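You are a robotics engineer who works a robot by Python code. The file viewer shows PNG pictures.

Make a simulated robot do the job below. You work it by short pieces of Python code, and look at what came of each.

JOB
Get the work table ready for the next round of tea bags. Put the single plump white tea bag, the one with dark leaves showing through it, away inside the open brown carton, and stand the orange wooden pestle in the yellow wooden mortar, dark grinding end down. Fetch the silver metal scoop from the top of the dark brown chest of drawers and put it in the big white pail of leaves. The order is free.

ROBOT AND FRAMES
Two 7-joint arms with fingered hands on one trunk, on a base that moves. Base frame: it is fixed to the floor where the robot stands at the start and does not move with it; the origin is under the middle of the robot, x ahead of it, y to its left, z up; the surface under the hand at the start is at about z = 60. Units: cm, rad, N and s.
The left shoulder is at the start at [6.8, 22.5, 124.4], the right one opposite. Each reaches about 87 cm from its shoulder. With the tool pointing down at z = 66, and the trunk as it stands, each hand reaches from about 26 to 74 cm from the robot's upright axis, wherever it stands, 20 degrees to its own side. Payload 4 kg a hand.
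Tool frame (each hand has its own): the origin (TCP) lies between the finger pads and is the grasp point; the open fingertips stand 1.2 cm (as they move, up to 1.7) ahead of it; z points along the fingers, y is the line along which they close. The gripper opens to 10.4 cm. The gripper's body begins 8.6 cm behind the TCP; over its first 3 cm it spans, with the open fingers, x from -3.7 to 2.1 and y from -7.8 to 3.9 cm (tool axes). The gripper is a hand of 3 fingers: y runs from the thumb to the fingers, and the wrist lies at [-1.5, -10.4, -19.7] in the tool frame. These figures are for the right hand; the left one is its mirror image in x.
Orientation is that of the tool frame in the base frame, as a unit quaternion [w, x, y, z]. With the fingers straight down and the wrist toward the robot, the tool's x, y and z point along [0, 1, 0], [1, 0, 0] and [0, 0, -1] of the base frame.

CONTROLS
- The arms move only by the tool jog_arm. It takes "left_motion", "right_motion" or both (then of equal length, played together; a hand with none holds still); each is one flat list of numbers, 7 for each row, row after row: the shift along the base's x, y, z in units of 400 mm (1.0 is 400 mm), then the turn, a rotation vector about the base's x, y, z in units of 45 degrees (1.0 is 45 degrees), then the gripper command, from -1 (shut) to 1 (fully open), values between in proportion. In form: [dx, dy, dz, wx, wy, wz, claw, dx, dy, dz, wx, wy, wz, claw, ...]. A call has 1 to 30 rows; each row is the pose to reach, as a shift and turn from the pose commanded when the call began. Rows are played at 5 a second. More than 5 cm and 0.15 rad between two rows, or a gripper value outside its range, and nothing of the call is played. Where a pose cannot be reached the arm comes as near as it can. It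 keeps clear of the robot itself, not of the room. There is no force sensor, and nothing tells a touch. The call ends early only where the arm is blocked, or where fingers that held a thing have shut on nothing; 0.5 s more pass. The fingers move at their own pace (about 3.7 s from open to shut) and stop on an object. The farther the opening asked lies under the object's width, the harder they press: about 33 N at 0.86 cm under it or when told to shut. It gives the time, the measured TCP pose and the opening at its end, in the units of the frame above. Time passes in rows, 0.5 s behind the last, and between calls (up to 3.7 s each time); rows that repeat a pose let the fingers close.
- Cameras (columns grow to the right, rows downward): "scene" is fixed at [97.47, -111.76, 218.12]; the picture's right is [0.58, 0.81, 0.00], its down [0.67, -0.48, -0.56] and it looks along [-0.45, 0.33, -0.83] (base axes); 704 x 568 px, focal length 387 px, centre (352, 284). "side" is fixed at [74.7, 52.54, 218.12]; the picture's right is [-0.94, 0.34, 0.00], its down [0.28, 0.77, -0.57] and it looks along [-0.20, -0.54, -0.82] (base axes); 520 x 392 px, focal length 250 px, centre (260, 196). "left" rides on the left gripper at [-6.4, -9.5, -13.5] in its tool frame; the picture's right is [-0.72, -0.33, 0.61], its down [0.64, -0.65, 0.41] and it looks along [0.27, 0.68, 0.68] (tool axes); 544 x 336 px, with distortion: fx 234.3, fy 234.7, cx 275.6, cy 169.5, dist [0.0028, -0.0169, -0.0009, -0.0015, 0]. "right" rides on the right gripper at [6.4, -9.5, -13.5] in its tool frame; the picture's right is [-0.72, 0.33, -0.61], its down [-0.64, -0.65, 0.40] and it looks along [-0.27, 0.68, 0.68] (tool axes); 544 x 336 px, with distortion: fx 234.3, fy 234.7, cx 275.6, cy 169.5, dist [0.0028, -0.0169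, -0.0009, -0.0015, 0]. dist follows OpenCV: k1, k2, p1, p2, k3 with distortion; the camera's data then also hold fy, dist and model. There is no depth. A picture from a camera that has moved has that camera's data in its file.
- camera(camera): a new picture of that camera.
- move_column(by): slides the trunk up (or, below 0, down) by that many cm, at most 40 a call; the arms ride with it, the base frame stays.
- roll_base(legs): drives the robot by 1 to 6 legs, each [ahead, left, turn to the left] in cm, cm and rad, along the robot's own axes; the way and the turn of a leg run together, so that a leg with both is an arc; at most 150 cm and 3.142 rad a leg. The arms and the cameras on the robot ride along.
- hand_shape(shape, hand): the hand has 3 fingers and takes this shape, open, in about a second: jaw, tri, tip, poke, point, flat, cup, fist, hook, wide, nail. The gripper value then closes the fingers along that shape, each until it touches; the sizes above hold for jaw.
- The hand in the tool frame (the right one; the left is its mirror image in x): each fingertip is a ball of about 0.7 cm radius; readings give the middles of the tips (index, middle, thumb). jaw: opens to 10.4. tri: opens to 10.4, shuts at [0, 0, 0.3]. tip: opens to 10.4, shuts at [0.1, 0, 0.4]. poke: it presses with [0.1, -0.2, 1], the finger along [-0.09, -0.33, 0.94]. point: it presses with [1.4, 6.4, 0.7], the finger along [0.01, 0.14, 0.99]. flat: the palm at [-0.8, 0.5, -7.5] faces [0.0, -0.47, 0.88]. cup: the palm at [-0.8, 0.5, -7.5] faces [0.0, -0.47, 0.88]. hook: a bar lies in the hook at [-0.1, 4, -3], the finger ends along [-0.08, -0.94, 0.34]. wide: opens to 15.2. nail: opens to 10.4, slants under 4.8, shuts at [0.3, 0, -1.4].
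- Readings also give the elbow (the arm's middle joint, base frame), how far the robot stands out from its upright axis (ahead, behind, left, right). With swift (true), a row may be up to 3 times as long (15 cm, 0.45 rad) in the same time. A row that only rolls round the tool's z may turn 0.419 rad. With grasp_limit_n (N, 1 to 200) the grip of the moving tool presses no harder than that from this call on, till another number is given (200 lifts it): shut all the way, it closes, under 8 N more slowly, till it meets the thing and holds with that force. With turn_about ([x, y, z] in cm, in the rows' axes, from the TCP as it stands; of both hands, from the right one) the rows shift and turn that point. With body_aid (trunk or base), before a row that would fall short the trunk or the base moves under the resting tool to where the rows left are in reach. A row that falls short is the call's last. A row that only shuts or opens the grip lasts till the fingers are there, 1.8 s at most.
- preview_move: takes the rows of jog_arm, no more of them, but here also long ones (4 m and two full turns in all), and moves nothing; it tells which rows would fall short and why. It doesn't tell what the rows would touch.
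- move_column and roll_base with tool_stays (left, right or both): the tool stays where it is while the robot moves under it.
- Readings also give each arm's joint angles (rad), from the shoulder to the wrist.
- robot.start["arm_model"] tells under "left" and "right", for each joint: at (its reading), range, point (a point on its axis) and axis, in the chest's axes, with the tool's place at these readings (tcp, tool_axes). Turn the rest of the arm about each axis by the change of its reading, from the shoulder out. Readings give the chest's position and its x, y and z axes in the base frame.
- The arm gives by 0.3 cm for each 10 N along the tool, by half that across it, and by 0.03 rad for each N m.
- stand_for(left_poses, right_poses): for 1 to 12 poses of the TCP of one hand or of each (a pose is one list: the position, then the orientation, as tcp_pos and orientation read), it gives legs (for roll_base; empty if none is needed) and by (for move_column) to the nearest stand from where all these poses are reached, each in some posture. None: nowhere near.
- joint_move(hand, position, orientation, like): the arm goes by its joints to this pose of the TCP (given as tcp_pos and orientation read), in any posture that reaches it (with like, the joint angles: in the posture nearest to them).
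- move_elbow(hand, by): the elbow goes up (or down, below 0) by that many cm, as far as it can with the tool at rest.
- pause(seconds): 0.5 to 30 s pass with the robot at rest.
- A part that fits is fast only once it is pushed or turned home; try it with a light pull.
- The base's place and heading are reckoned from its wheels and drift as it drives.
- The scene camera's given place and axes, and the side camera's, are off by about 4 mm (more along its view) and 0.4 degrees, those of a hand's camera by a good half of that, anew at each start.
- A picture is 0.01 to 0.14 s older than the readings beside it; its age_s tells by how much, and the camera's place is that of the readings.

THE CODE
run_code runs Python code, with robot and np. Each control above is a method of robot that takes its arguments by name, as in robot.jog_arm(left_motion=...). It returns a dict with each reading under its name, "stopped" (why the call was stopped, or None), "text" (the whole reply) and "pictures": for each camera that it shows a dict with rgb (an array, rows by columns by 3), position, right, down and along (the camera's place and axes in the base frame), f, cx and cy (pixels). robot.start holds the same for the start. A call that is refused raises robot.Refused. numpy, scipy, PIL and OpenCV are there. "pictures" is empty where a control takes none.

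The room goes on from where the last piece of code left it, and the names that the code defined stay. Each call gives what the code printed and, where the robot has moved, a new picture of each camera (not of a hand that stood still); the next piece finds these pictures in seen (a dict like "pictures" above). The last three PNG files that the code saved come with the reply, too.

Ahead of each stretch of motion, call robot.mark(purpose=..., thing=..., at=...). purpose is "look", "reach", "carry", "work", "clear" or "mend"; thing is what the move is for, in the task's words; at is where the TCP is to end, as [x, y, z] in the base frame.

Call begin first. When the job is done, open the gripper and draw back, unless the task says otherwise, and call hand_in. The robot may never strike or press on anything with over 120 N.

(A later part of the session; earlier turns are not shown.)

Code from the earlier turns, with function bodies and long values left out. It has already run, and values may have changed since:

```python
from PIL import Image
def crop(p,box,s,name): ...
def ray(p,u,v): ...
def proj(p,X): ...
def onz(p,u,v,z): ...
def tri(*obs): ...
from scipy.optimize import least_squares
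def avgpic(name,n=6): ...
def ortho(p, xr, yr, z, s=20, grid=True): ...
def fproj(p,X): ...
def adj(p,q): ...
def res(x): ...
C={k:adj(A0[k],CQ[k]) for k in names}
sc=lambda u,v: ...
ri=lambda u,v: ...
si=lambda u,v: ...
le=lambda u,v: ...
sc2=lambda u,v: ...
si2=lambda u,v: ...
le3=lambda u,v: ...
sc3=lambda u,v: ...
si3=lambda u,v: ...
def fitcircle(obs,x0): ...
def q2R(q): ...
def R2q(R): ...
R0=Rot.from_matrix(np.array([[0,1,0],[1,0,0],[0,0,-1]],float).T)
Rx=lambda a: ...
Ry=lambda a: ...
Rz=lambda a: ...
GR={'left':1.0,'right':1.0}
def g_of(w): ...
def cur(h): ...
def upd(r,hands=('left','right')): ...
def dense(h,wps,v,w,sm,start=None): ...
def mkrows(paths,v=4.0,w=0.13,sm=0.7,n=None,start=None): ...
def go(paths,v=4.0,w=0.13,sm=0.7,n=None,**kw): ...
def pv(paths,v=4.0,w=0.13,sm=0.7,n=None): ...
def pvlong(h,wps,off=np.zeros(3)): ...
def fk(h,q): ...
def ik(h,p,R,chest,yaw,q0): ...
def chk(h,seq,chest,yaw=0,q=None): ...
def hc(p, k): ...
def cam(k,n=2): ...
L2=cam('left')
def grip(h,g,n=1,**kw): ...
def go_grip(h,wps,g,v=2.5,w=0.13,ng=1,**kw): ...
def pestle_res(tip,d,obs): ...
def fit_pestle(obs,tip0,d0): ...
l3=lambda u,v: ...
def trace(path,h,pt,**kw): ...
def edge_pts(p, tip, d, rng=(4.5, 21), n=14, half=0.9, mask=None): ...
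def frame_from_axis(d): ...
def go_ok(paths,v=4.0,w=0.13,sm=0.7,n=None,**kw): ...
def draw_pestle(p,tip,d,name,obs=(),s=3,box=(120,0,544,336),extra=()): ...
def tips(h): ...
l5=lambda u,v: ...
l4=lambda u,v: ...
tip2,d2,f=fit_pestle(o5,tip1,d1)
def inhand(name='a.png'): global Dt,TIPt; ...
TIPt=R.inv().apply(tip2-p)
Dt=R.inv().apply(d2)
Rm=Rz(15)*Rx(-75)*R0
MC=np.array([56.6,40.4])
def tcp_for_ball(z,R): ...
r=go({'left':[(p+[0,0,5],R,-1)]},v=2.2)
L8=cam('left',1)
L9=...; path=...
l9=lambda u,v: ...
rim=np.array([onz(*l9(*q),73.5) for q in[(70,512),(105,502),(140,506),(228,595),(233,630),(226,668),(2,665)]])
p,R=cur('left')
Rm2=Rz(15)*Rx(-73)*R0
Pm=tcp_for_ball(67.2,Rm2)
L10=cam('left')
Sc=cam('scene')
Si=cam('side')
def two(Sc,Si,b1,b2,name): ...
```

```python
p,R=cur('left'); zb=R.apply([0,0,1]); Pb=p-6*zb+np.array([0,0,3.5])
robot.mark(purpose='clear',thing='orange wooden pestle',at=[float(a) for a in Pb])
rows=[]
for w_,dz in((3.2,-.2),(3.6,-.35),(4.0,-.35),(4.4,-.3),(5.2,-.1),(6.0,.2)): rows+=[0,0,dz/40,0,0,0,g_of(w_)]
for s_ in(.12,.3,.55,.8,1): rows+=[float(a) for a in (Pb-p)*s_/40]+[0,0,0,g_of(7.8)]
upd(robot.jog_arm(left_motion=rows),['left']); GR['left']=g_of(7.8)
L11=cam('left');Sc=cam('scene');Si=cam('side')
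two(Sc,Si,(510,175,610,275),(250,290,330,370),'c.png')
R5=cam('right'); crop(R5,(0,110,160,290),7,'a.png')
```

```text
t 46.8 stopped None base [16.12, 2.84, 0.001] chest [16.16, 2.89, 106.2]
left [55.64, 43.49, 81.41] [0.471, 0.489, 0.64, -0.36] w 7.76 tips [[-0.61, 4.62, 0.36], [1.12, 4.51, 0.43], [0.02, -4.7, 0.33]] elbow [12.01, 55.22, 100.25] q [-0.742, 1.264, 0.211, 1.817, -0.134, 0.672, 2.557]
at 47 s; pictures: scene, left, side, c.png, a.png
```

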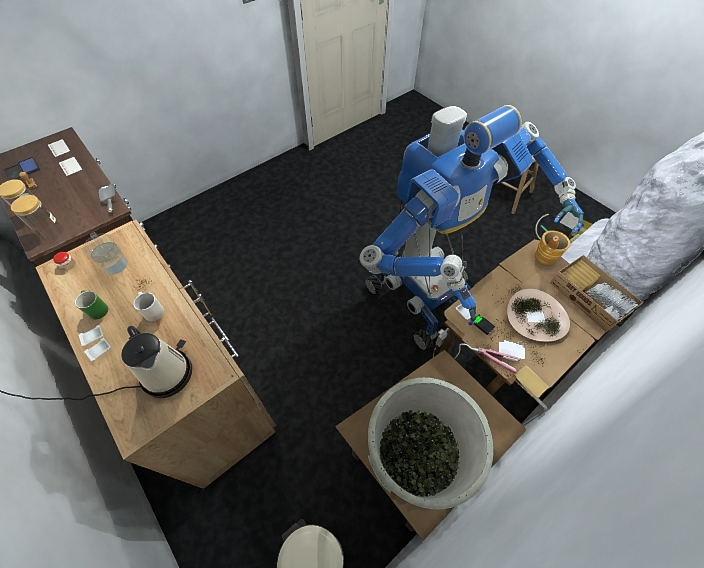

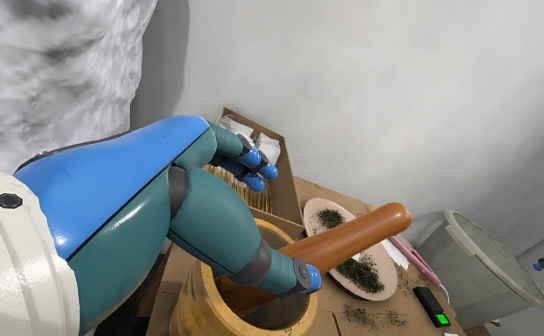

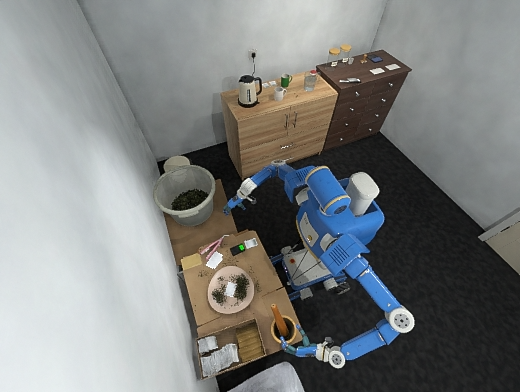

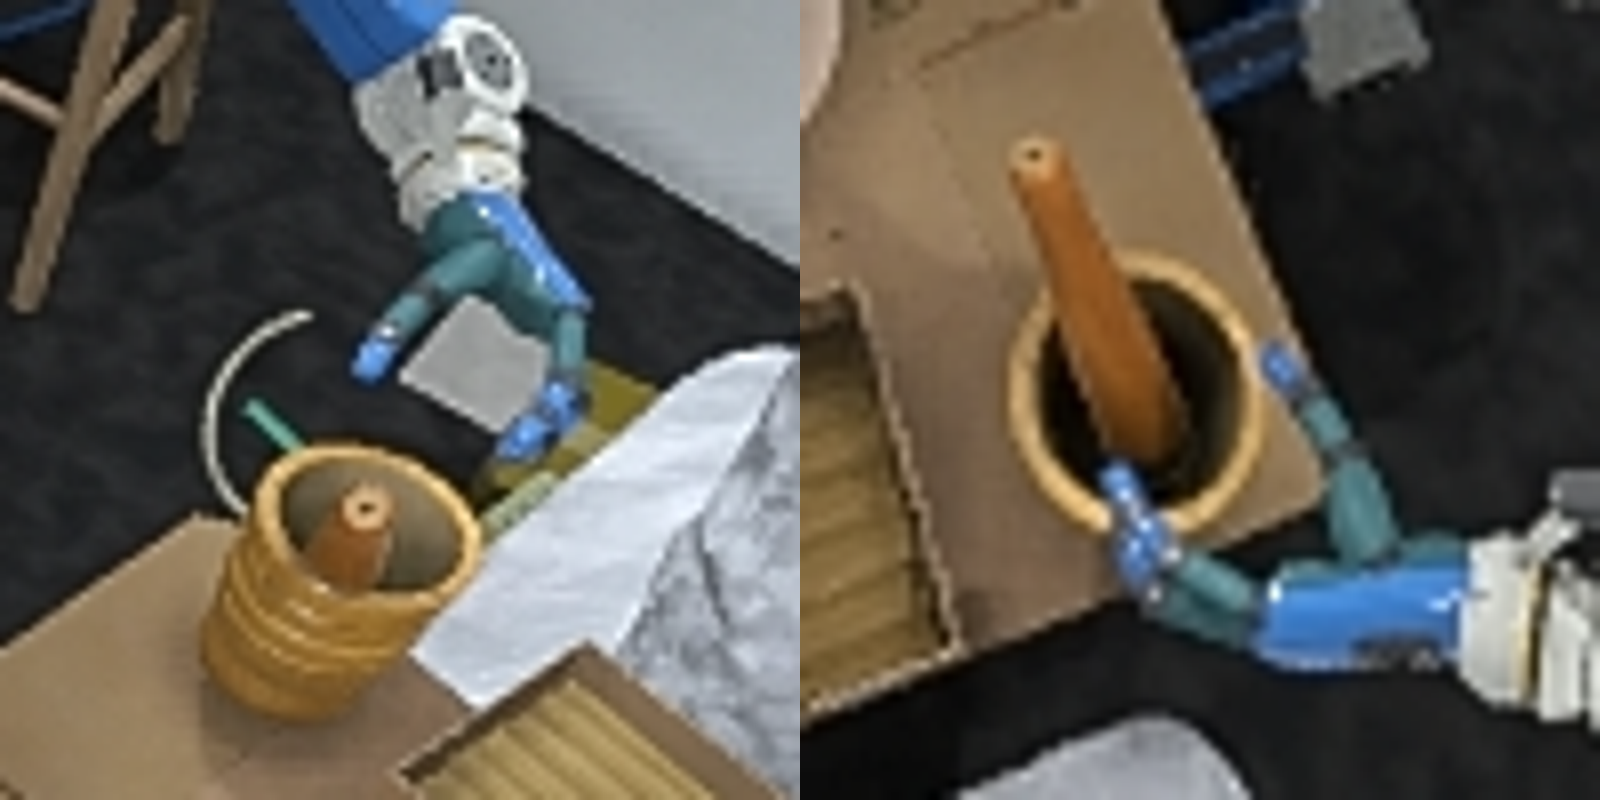

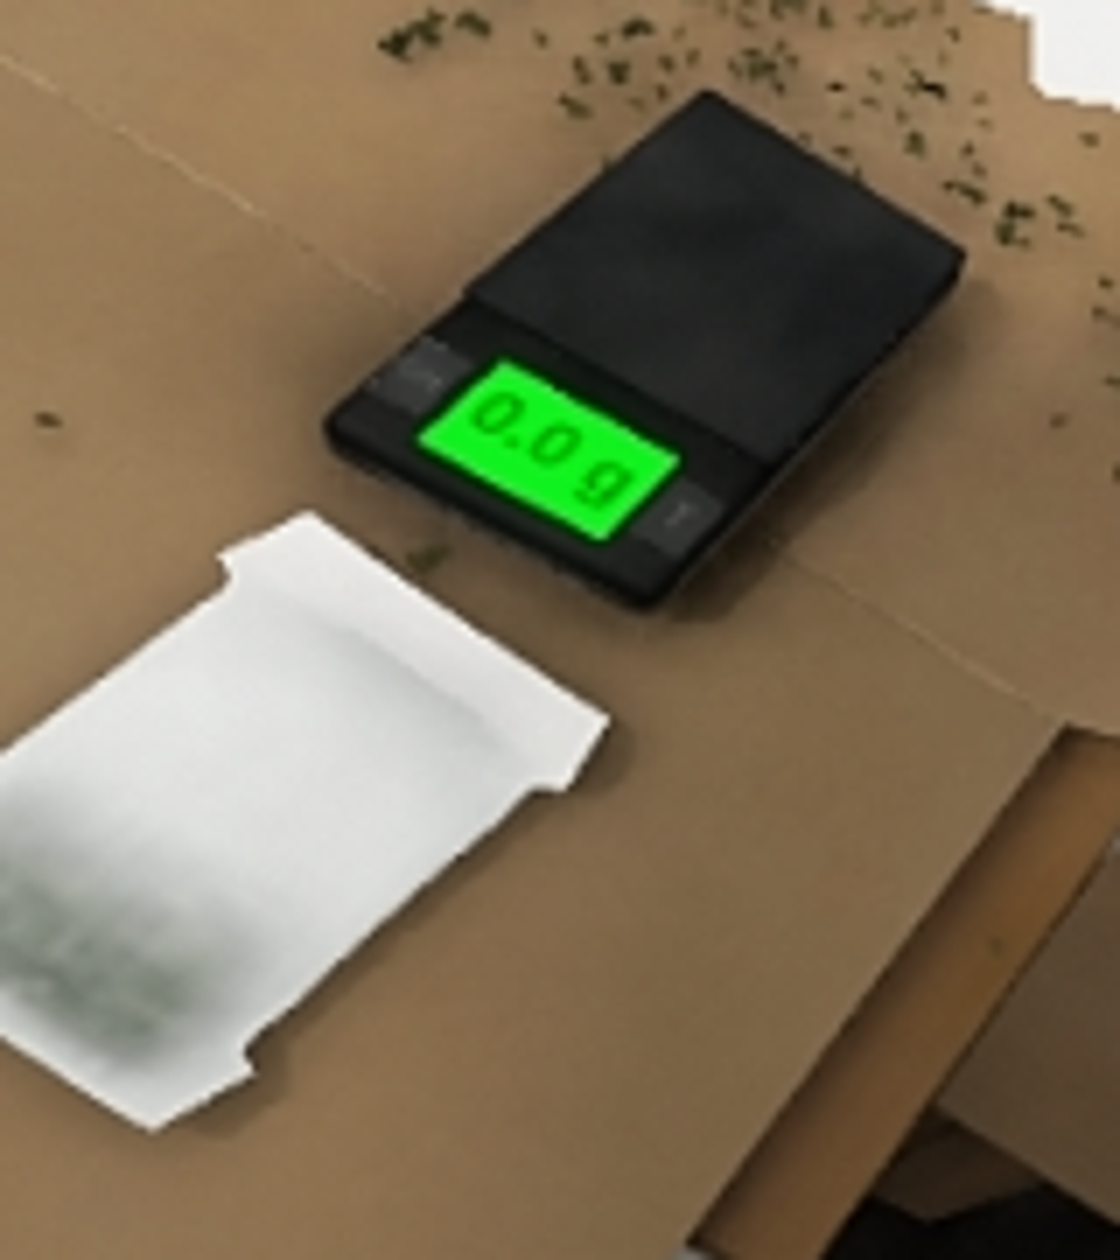

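```python
L11=cam('left');Sc=cam('scene');Si=cam('side')
top,e=tri((Sc,510+366/8,175+509/8),(Si,250+(1034-800)/10,290+155/10)); print('top',top,e)
dq=top-np.array([56,42.5,63]); dq/=np.linalg.norm(dq); tq=top-23.6*dq-np.array([.2,0,0])
o=edge_pts(L11,tq,dq,n=30,rng=(13,22),half=1.0)
sd=lambda u,v:(Si,250+(u-800)/10,290+v/10)
o+=[sd(*q) for q in[(1025,215),(1060,335),(1100,435),(1080,185),(1135,310),(1180,410)]]*2
def r(x):
    d=x[3:]/np.linalg.norm(x[3:]); return np.concatenate([pestle_res(x[:3],d,o),[np.linalg.norm(x[3:])-1],(x[:3]+23.6*d-top)])
s=least_squares(r,np.concatenate([tq,dq]),loss='soft_l1',f_scale=.2); tq=s.x[:3]; dq=s.x[3:]/np.linalg.norm(s.x[3:])
print('tip',tq,'ball',tq+2.3*dq,'dir',dq,'lean',np.degrees(np.arccos(dq[2])))
draw_pestle(L11,tq,dq,'a.png',o)
crop(L2,(444,20,544,160),8,'b.png')
```

```text
top [59.06 29.83 84.36] [0.04 0.04]
tip [56.42 42.63 64.83] ball [56.67 41.36 66.73] dir [ 0.11 -0.55  0.83] lean 34.38135153961929
at 47 s; pictures: a.png, b.png
```

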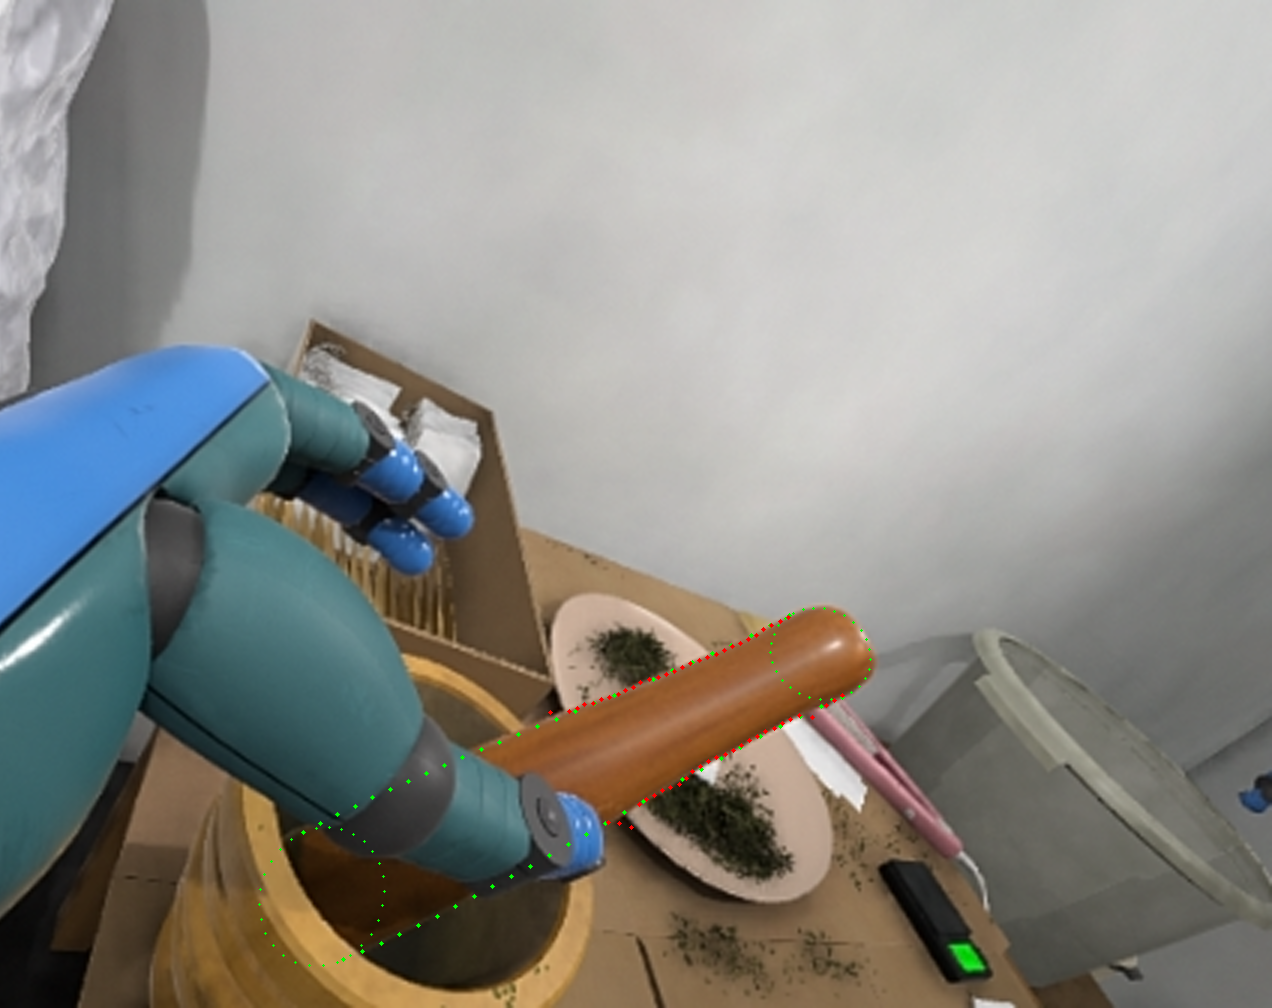

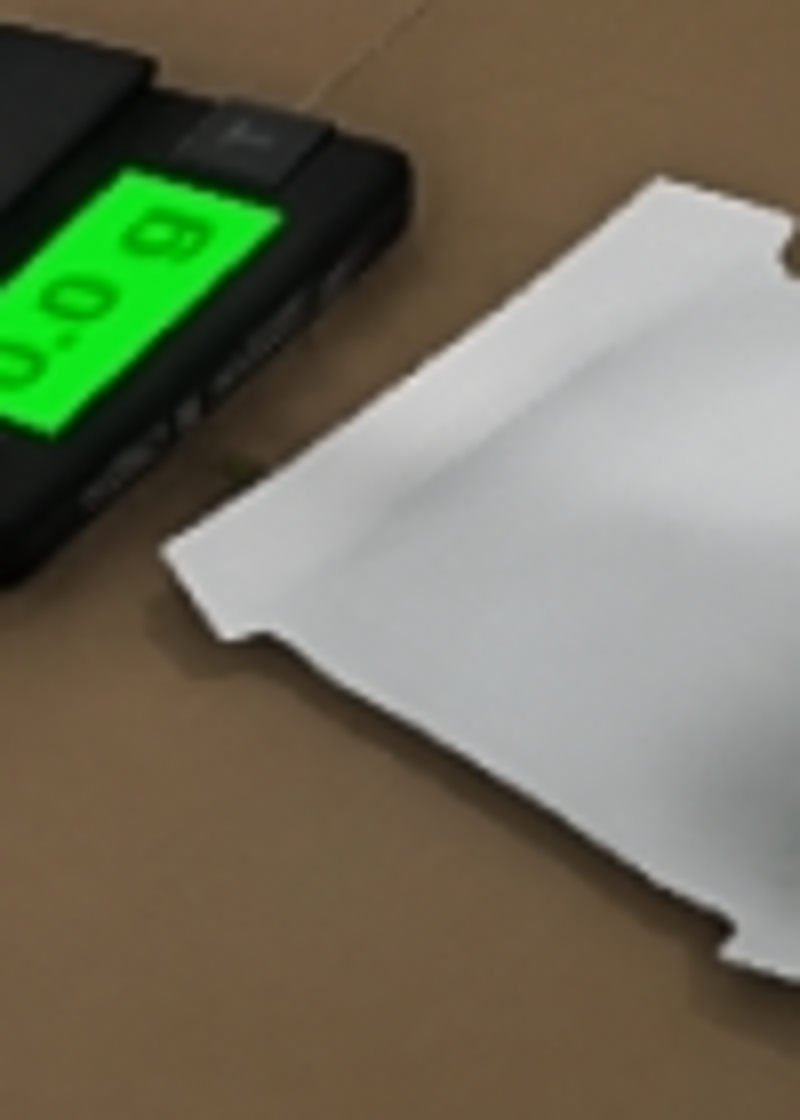

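```python
def gam(im,g=.5): return (255*(im/255.)**g).astype(np.uint8)
def cr(p,box,size): return np.array(Image.fromarray(gam(p['rgb'])).crop(box).resize(size,Image.BICUBIC))
a=np.hstack([cr(C['left'],(260,180,345,265),(600,600)),cr(C['side'],(265,311,303,349),(600,600)),cr(Si,(265,311,303,349),(600,600))])
b=np.hstack([cr(L9,(105,196,245,336),(600,600)),cr(L10,(150,176,310,336),(600,600)),cr(L11,(195,206,325,336),(600,600))])
Image.fromarray(np.vstack([a,b])).save('a.png')
r5=lambda u,v:(R5,u/7,110+v/7); l2=lambda u,v:(L2,444+u/8,20+v/8)
print('far left',tri(r5(308,510),l2(159,548)))
print('far right',tri(r5(612,718),l2(660,175)))
print('notch left',tri(r5(216,557),l2(223,643)))
print('notch right',tri(r5(566,791),l2(795,217)))
print('speck',tri(r5(428,556),l2(243,466)))
print('disp',tri(r5(417,439),l2(53,436)))
for q in[(152,1133),(256,1074),(246,1050),(400,910),(532,790),(230,585),(0,752)]: print(onz(*r5(*q),61.0))
for q in[(717,953),(735,925),(500,778),(268,632)]: print('L',onz(*l2(*q),61.0))
```

```text
far left (array([ 59.94, -13.14,  60.88]), array([0.08, 0.08]))
far right (array([ 59.84, -18.76,  60.86]), array([0.08, 0.08]))
notch left (array([ 58.69, -12.78,  60.59]), array([0.05, 0.05]))
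notch right (array([ 58.61, -19.07,  60.62]), array([0.05, 0.05]))
speck (array([ 60.57, -14.66,  60.17]), array([0.06, 0.06]))
disp (array([ 61.66, -13.39,  61.34]), array([0.09, 0.09]))
[ 52.01 -18.6   61.  ]
[ 53.23 -19.02  61.  ]
[ 53.42 -18.67  61.  ]
[ 55.94 -18.72  61.  ]
[ 58.32 -18.73  61.  ]
[ 58.44 -13.35  61.  ]
[ 54.91 -13.25  61.  ]
L [ 53.14 -12.56  61.  ]
L [ 53.25 -12.83  61.  ]
L [ 55.54 -12.84  61.  ]
L [ 58.2  -12.91  61.  ]
at 47 s; pictures: a.png
```

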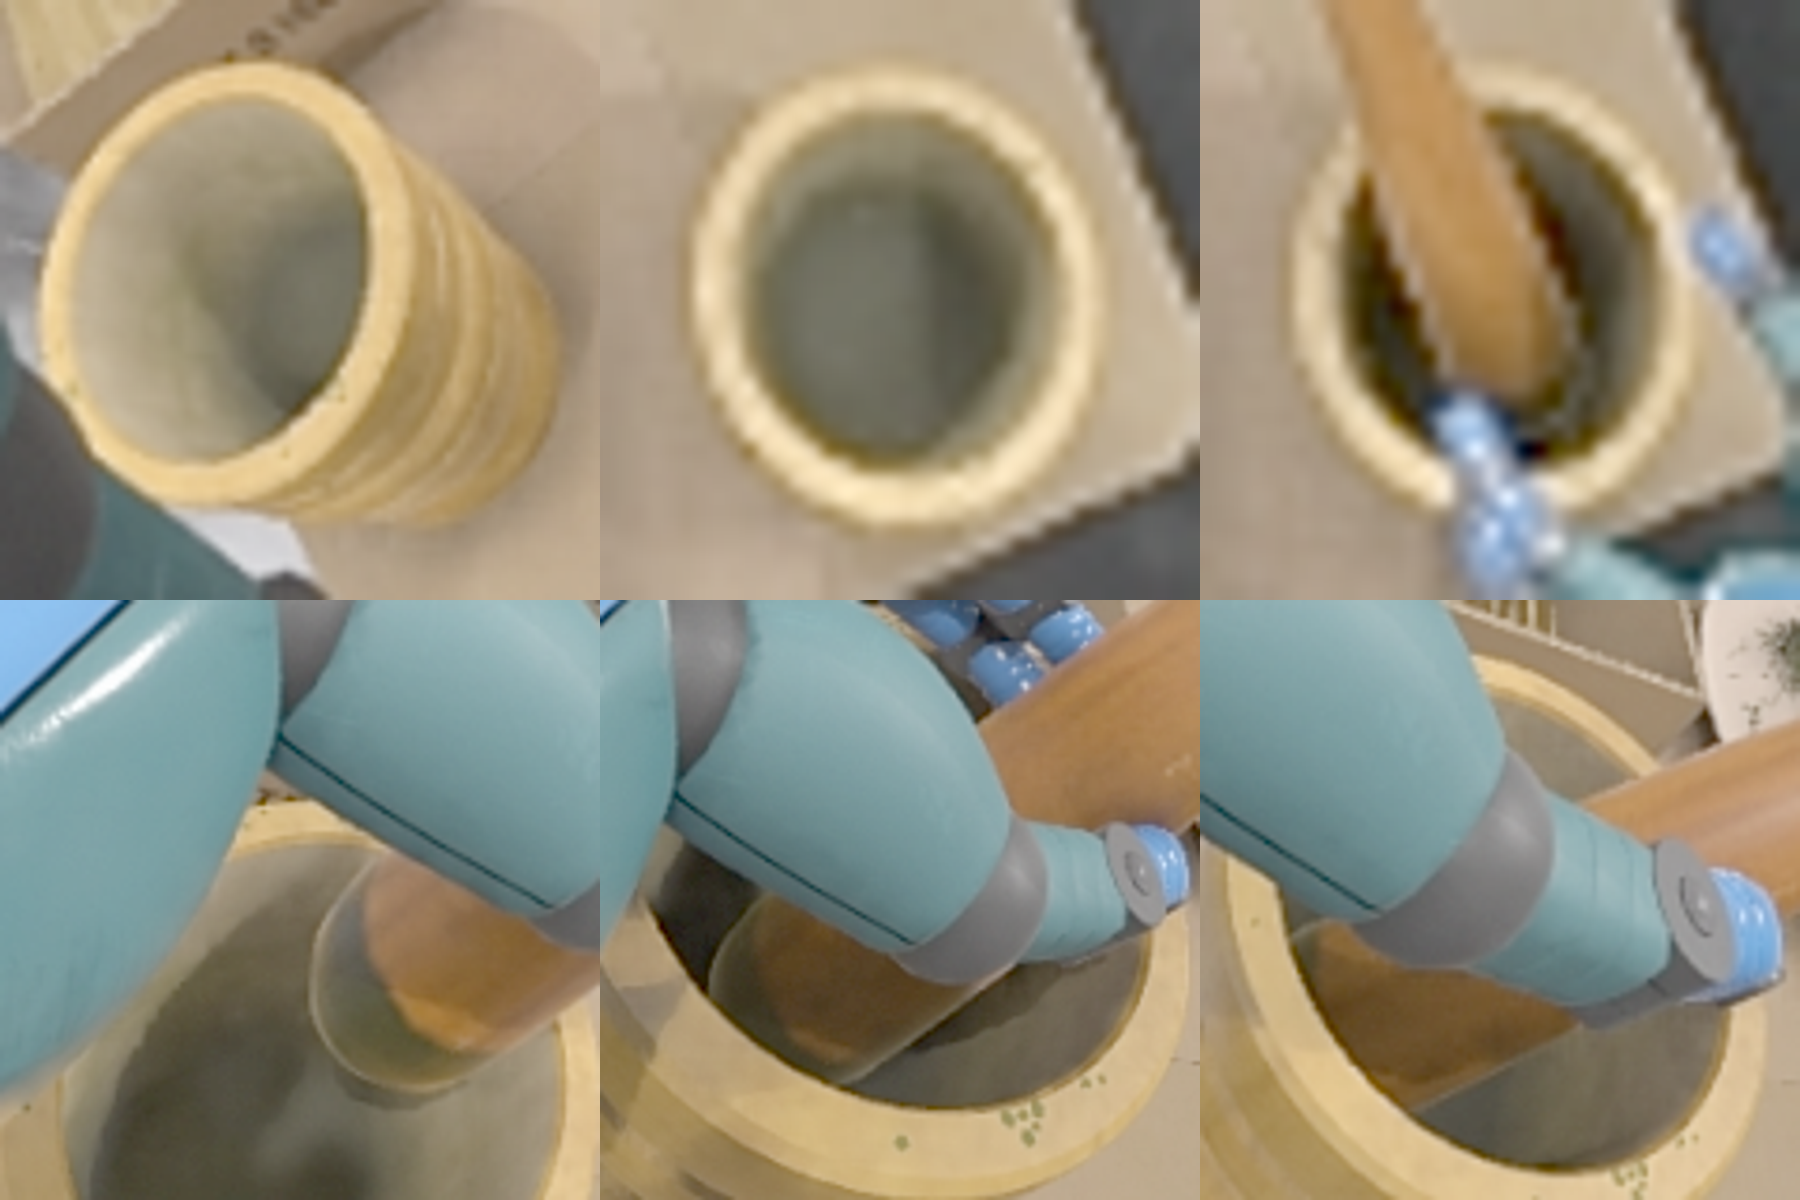

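```python
print('row front top left',tri(sc(838,420),si(414,880),l5(275,268)))
print('row front top right',tri(sc(780,460),si(400,775),ri(262,55)))
for z in(70,80,90,100): print('sack',z,[onz(*sc(*q),z)[:2] for q in[(790,280),(860,170),(900,90),(985,0)]])
ims=[ortho(p,(66,103),(26,50),z,20) for p,z in [(C['side'],67),(C['scene'],67),(C['left'],67),(C['side'],61)]]
Image.fromarray(np.hstack(ims)).save('a.png')
crop(C['right'],(30,0,170,60),9,'b.png')
Rb=Rz(89)*R0
q=chk('right',[([56,-16,67],Rb),([56,-16,61.3],Rb),([58,-14,78],Rz(60)*R0)],[16.16,2.9,106.2])
for ch,yaw in(([16,20,106.2],30),([18,14,106.2],35)):
    print(ch,yaw); chk('right',[([80,25,80],Rb),([87,33.5,75],Rb),([87,33.5,67],Rb),([87,33.5,67],Rz(45)*R0),([87,33.5,67],R0)],ch,yaw,q)
```

```text
row front top left (array([83.73, 44.3 , 66.62]), array([1.84, 1.33, 1.73]))
row front top right (array([82.58, 37.19, 63.7 ]), array([0.68, 0.56, 0.69]))
sack 70 [array([71.14, 48.73]), array([66.66, 66.54]), array([62.5 , 79.53]), array([60.02, 98.67])]
sack 80 [array([72.92, 37.9 ]), array([68.75, 54.51]), array([64.87, 66.62]), array([62.55, 84.47])]
sack 90 [array([74.7 , 27.07]), array([70.83, 42.48]), array([67.23, 53.72]), array([65.08, 70.27])]
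sack 100 [array([76.49, 16.24]), array([72.92, 30.45]), array([69.6 , 40.81]), array([67.62, 56.08])]
[ 56 -16  67] err 0.00 [ 0.1   0.77 -0.31  1.99  1.32 -1.4  -1.01] elbow [ 28.92 -41.07  83.02] wrist [ 57.32 -26.48  86.72]
[ 56.  -16.   61.3] err 0.00 [ 0.07  0.72 -0.37  1.86  1.27 -1.32 -1.13] elbow [ 28.06 -39.76  81.7 ] wrist [ 57.32 -26.49  81.02]
[ 58 -14  78] err 0.00 [ 0.15  0.7  -0.14  2.28  1.1  -1.52 -0.31] elbow [ 30.76 -39.66  82.29] wrist [ 54.08 -23.81  97.72]
[16, 20, 106.2] 30
[80 25 80] err 0.00 [ 0.5   0.74 -0.07  1.6   1.25 -1.54 -0.69] elbow [58.38 -4.43 87.57] wrist [81.32 14.51 99.72]
[87.  33.5 75. ] err 0.00 [ 0.79  0.56 -0.21  1.06  1.15 -1.38 -0.9 ] elbow [61.79  5.45 90.18] wrist [88.32 23.01 94.72]
[87.  33.5 67. ] err 0.00 [ 0.76  0.49 -0.22  0.88  1.14 -1.24 -1.06] elbow [60.6   6.85 88.47] wrist [88.32 23.01 86.72]
[87.  33.5 67. ] err 0.00 [ 0.54  0.35 -0.09  1.29  0.48 -1.15 -0.12] elbow [55.02  6.21 82.28] wrist [80.68 25.04 86.72]
[87.  33.5 67. ] err 0.00 [ 0.56  0.17 -0.09  1.31 -0.18 -1.34  0.72] elbow [52.53 11.36 81.21] wrist [76.55 31.99 86.73]
[18, 14, 106.2] 35
[80 25 80] err 0.00 [ 0.46  0.73 -0.07  1.69  1.2  -1.51 -0.56] elbow [61.58 -7.32 86.84] wrist [81.32 14.51 99.72]
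[87.  33.5 75. ] err 0.00 [ 0.74  0.57 -0.21  1.15  1.11 -1.35 -0.78] elbow [64.32  2.38 89.14] wrist [88.32 23.01 94.72]
[87.  33.5 67. ] err 0.00 [ 0.7   0.5  -0.23  0.99  1.1  -1.21 -0.92] elbow [62.85  3.42 87.24] wrist [88.32 23.01 86.72]
[87.  33.5 67. ] err 0.00 [ 0.52  0.34 -0.1   1.34  0.4  -1.17 -0.  ] elbow [57.38  3.48 81.69] wrist [80.68 25.04 86.72]
[87.  33.5 67. ] err 0.00 [ 0.56  0.16 -0.11  1.32 -0.23 -1.39  0.82] elbow [54.95  8.85 81.16] wrist [76.55 31.99 86.73]
at 47 s; pictures: a.png, b.png
```

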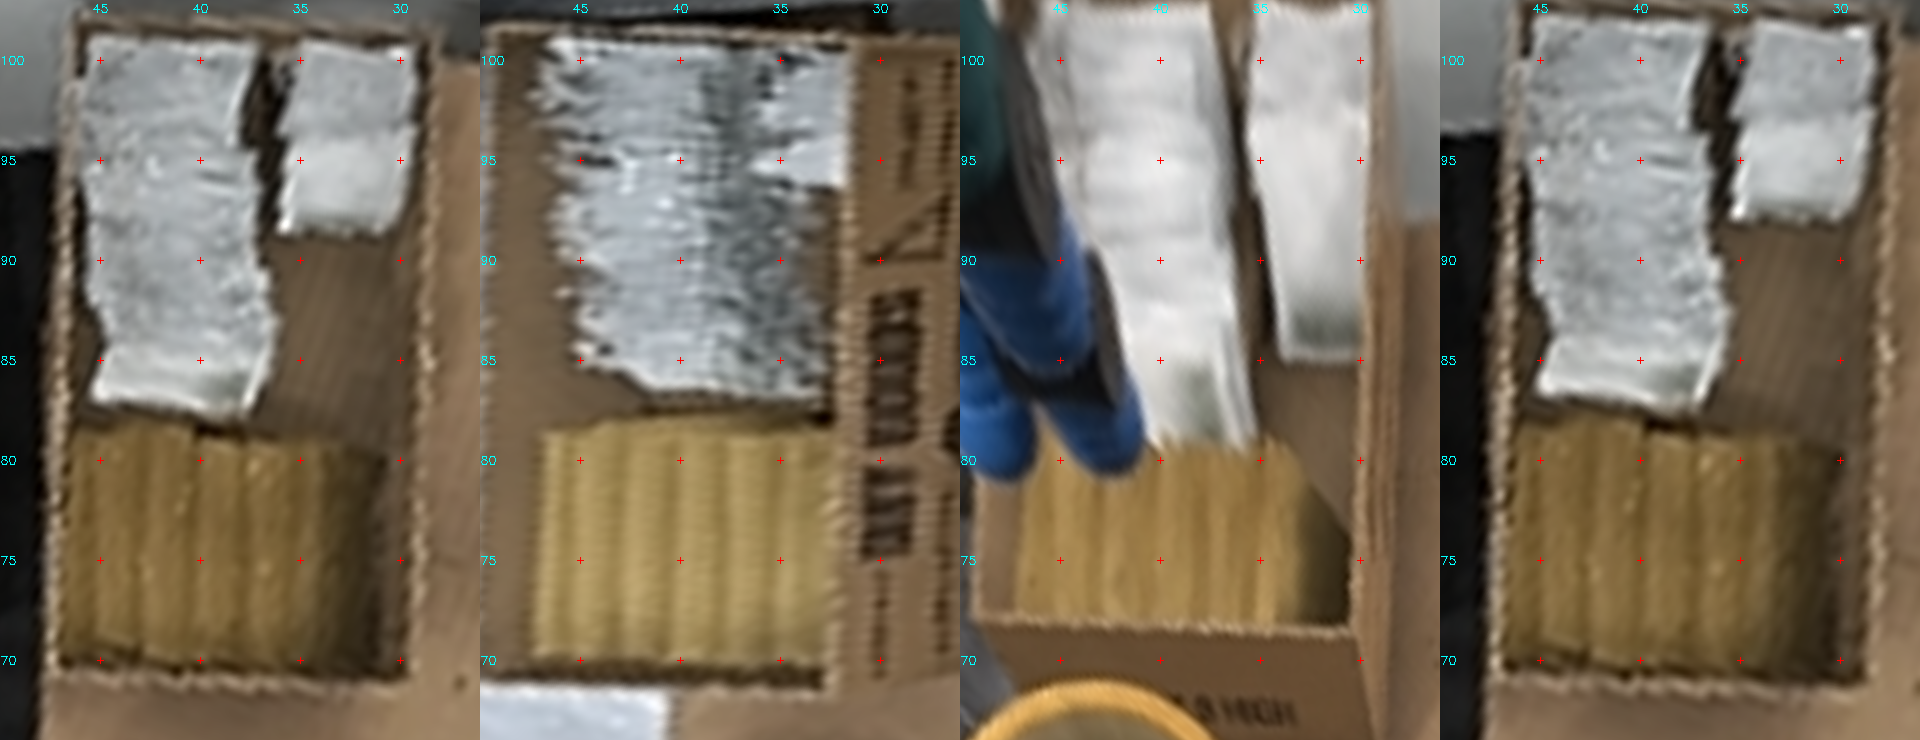

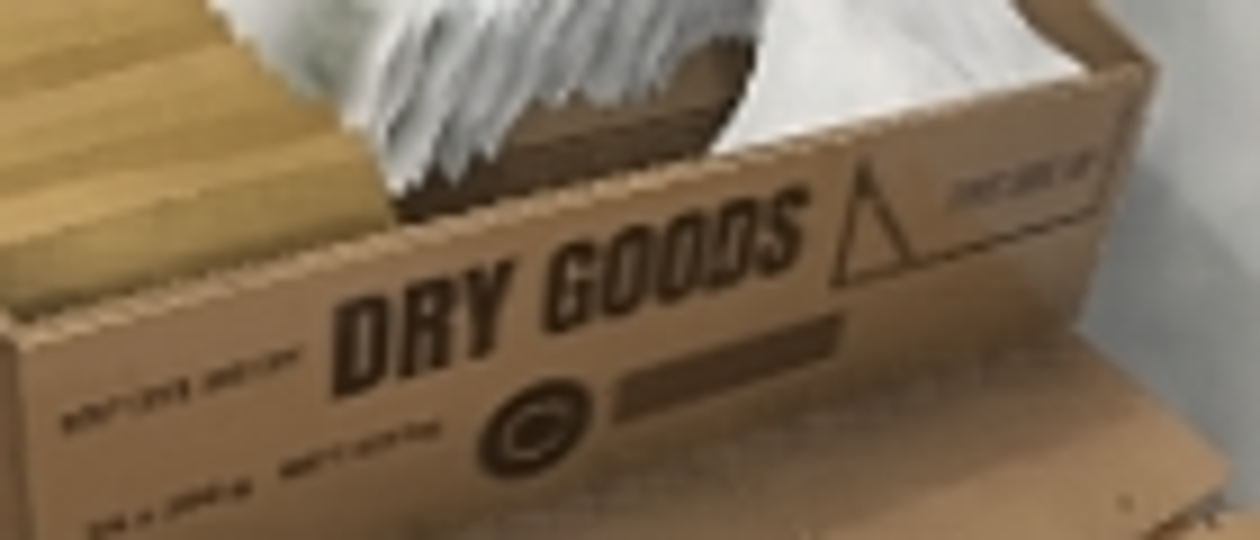

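```python
robot.mark(purpose='reach',thing='plump white tea bag',at=[55.8,-15.95,61.3])
go_ok({'right':[([56.2,-17,69],Rz(82)*R0,g_of(7.6)),([55.8,-15.95,64.5],Rb,g_of(7.4))]})
R6=cam('right')
ims=[ortho(R6,(48,66),(-26,-6),z,40) for z in (60.8,60.2)]
Image.fromarray(np.hstack(ims)).save('a.png'); crop(R6,(60,120,330,336),4,'b.png')
print(tips('right'))
```

```text
t 50.1 stopped None base [16.12, 2.84, 0.001] chest [16.18, 2.92, 106.2]
right [55.44, -15.96, 64.6] [0.0, 0.01, 1.0, 0.003] w 7.6 tips [[0.61, 4.52, 0.38], [-1.05, 4.41, 0.35], [0.0, -4.51, 0.38]] elbow [30.05, -43.91, 86.5] q [0.147, 0.918, -0.489, 1.96, 1.407, -1.187, -1.016]
[[ 54.92 -11.43  64.25]
 [ 56.58 -11.57  64.28]
 [ 55.35 -20.47  64.19]]
at 50 s; pictures: scene, right, side, a.png, b.png
```

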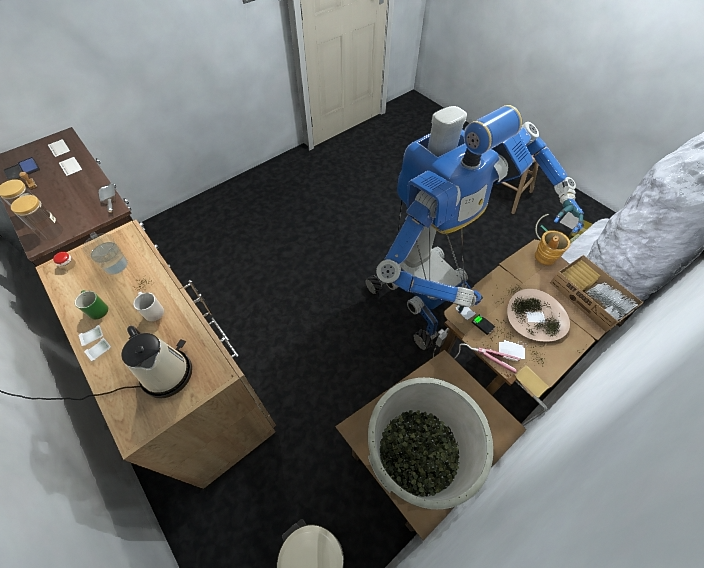

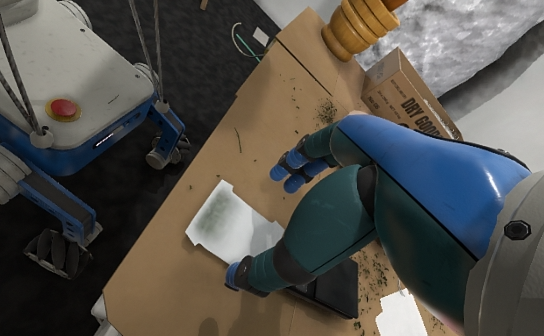

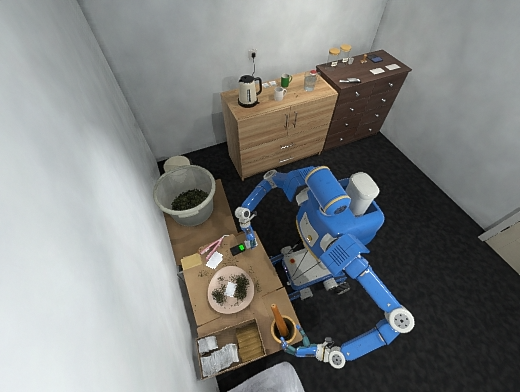

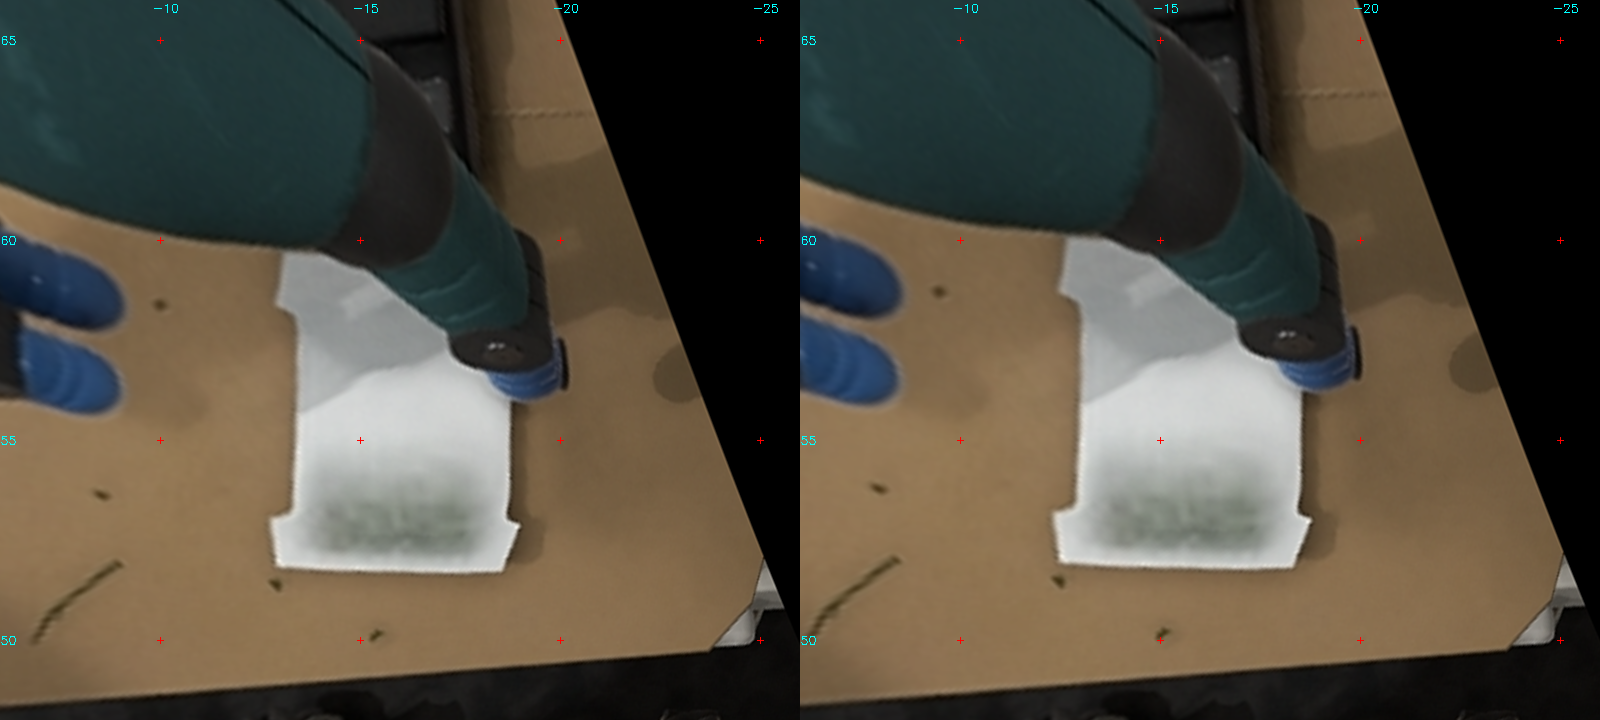

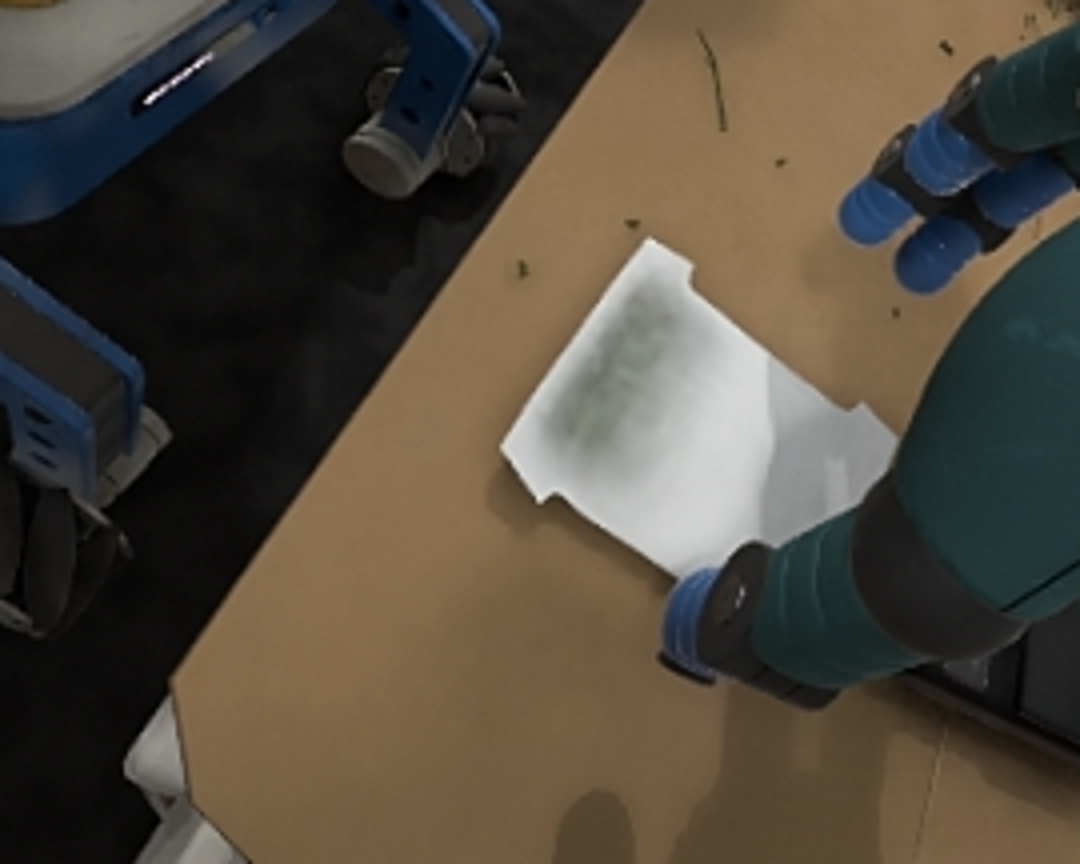

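```python
robot.mark(purpose='reach',thing='plump white tea bag',at=[55.55,-16.05,61.25])
r=go_grip('right',[([55.55,-16.05,61.25],Rb,g_of(6.8))],-1.0,v=1.6,grasp_limit_n=5)
print(tips('right'))
R7=cam('right'); crop(R7,(130,100,380,320),4,'b.png')
```

```text
t 54.3 stopped None base [16.12, 2.84, 0.001] chest [15.96, 2.98, 106.1]
right [55.79, -15.96, 61.41] [0.0, 0.01, 1.0, -0.005] w 0.68 tips [[0.62, 0.83, 0.57], [-1.04, 0.75, 0.54], [0.0, -1.88, 0.35]] elbow [29.91, -43.08, 85.5] q [0.145, 0.88, -0.532, 1.881, 1.37, -1.155, -1.068]
[[ 55.19 -15.12  60.83]
 [ 56.84 -15.24  60.86]
 [ 55.75 -17.84  61.08]]
at 55 s; pictures: scene, right, side, b.png
```

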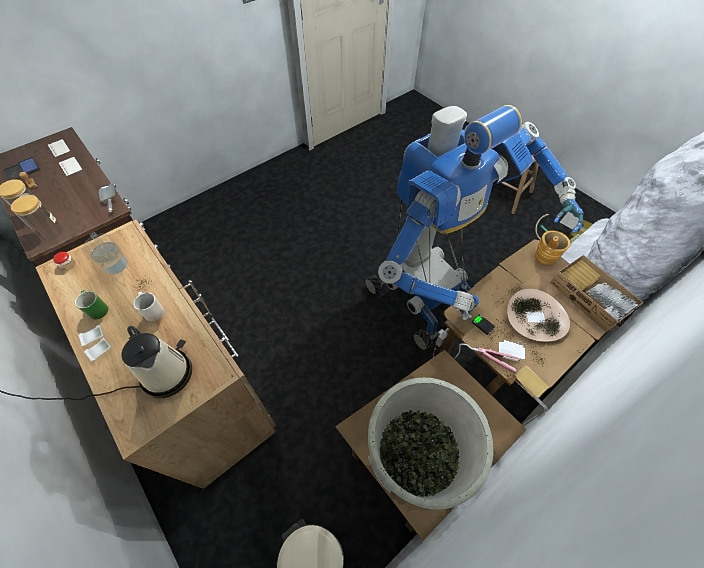

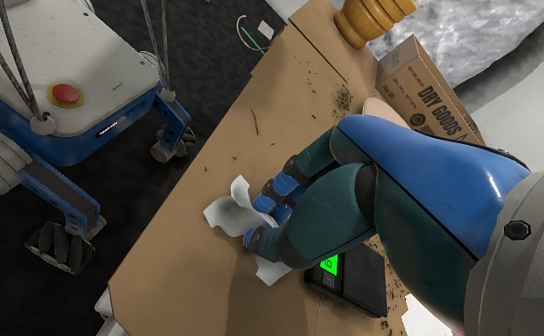

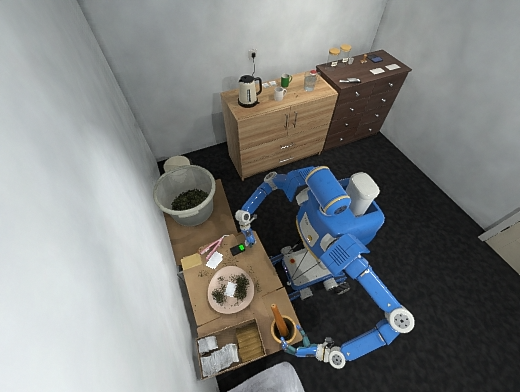

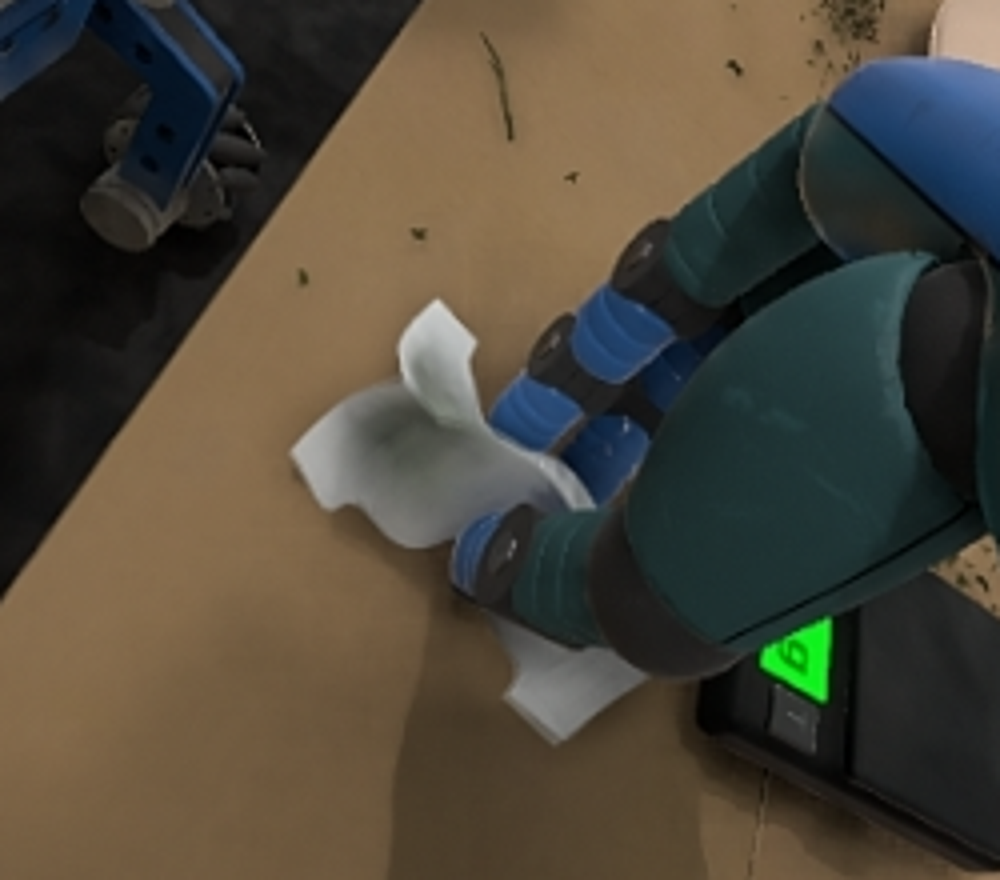

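```python
print('plug',tri((C['scene'],441,336),(C['right'],165,291)))
print('wheel FR',onz(R6,90,258,7),onz(R6,68,279,7),onz(R6,25,250,7),onz(R6,102,229,7))
robot.mark(purpose='carry',thing='plump white tea bag',at=[87,33,63.5])
p,R=cur('right')
go_ok({'right':[(p+[0,0,5],R,-1),([68,-25,77],Rz(10)*R0,-1)]},v=3.2)
R8=cam('right'); crop(R8,(130,100,380,320),4,'b.png')
```

```text
plug (array([ 52.82, -22.2 ,  36.8 ]), array([0.06, 0.06]))
wheel FR [ 45.61 -15.03   7.  ] [ 45.12 -20.39   7.  ] [ 34.84 -19.65   7.  ] [43.12 -8.6   7.  ]
t 58.0 stopped None base [16.12, 2.84, 0.001] chest [16.23, 2.96, 106.39]
right [67.95, -25.22, 76.87] [0.001, 0.64, 0.768, 0.001] w 0.51 tips [[0.56, 0.47, 0.32], [-1.15, 0.56, 0.35], [-0.13, -1.55, 0.36]] elbow [31.38, -44.04, 87.25] q [0.187, 0.904, -0.175, 2.112, 0.747, -1.326, 0.417]
at 58 s; pictures: scene, right, side, b.png
```

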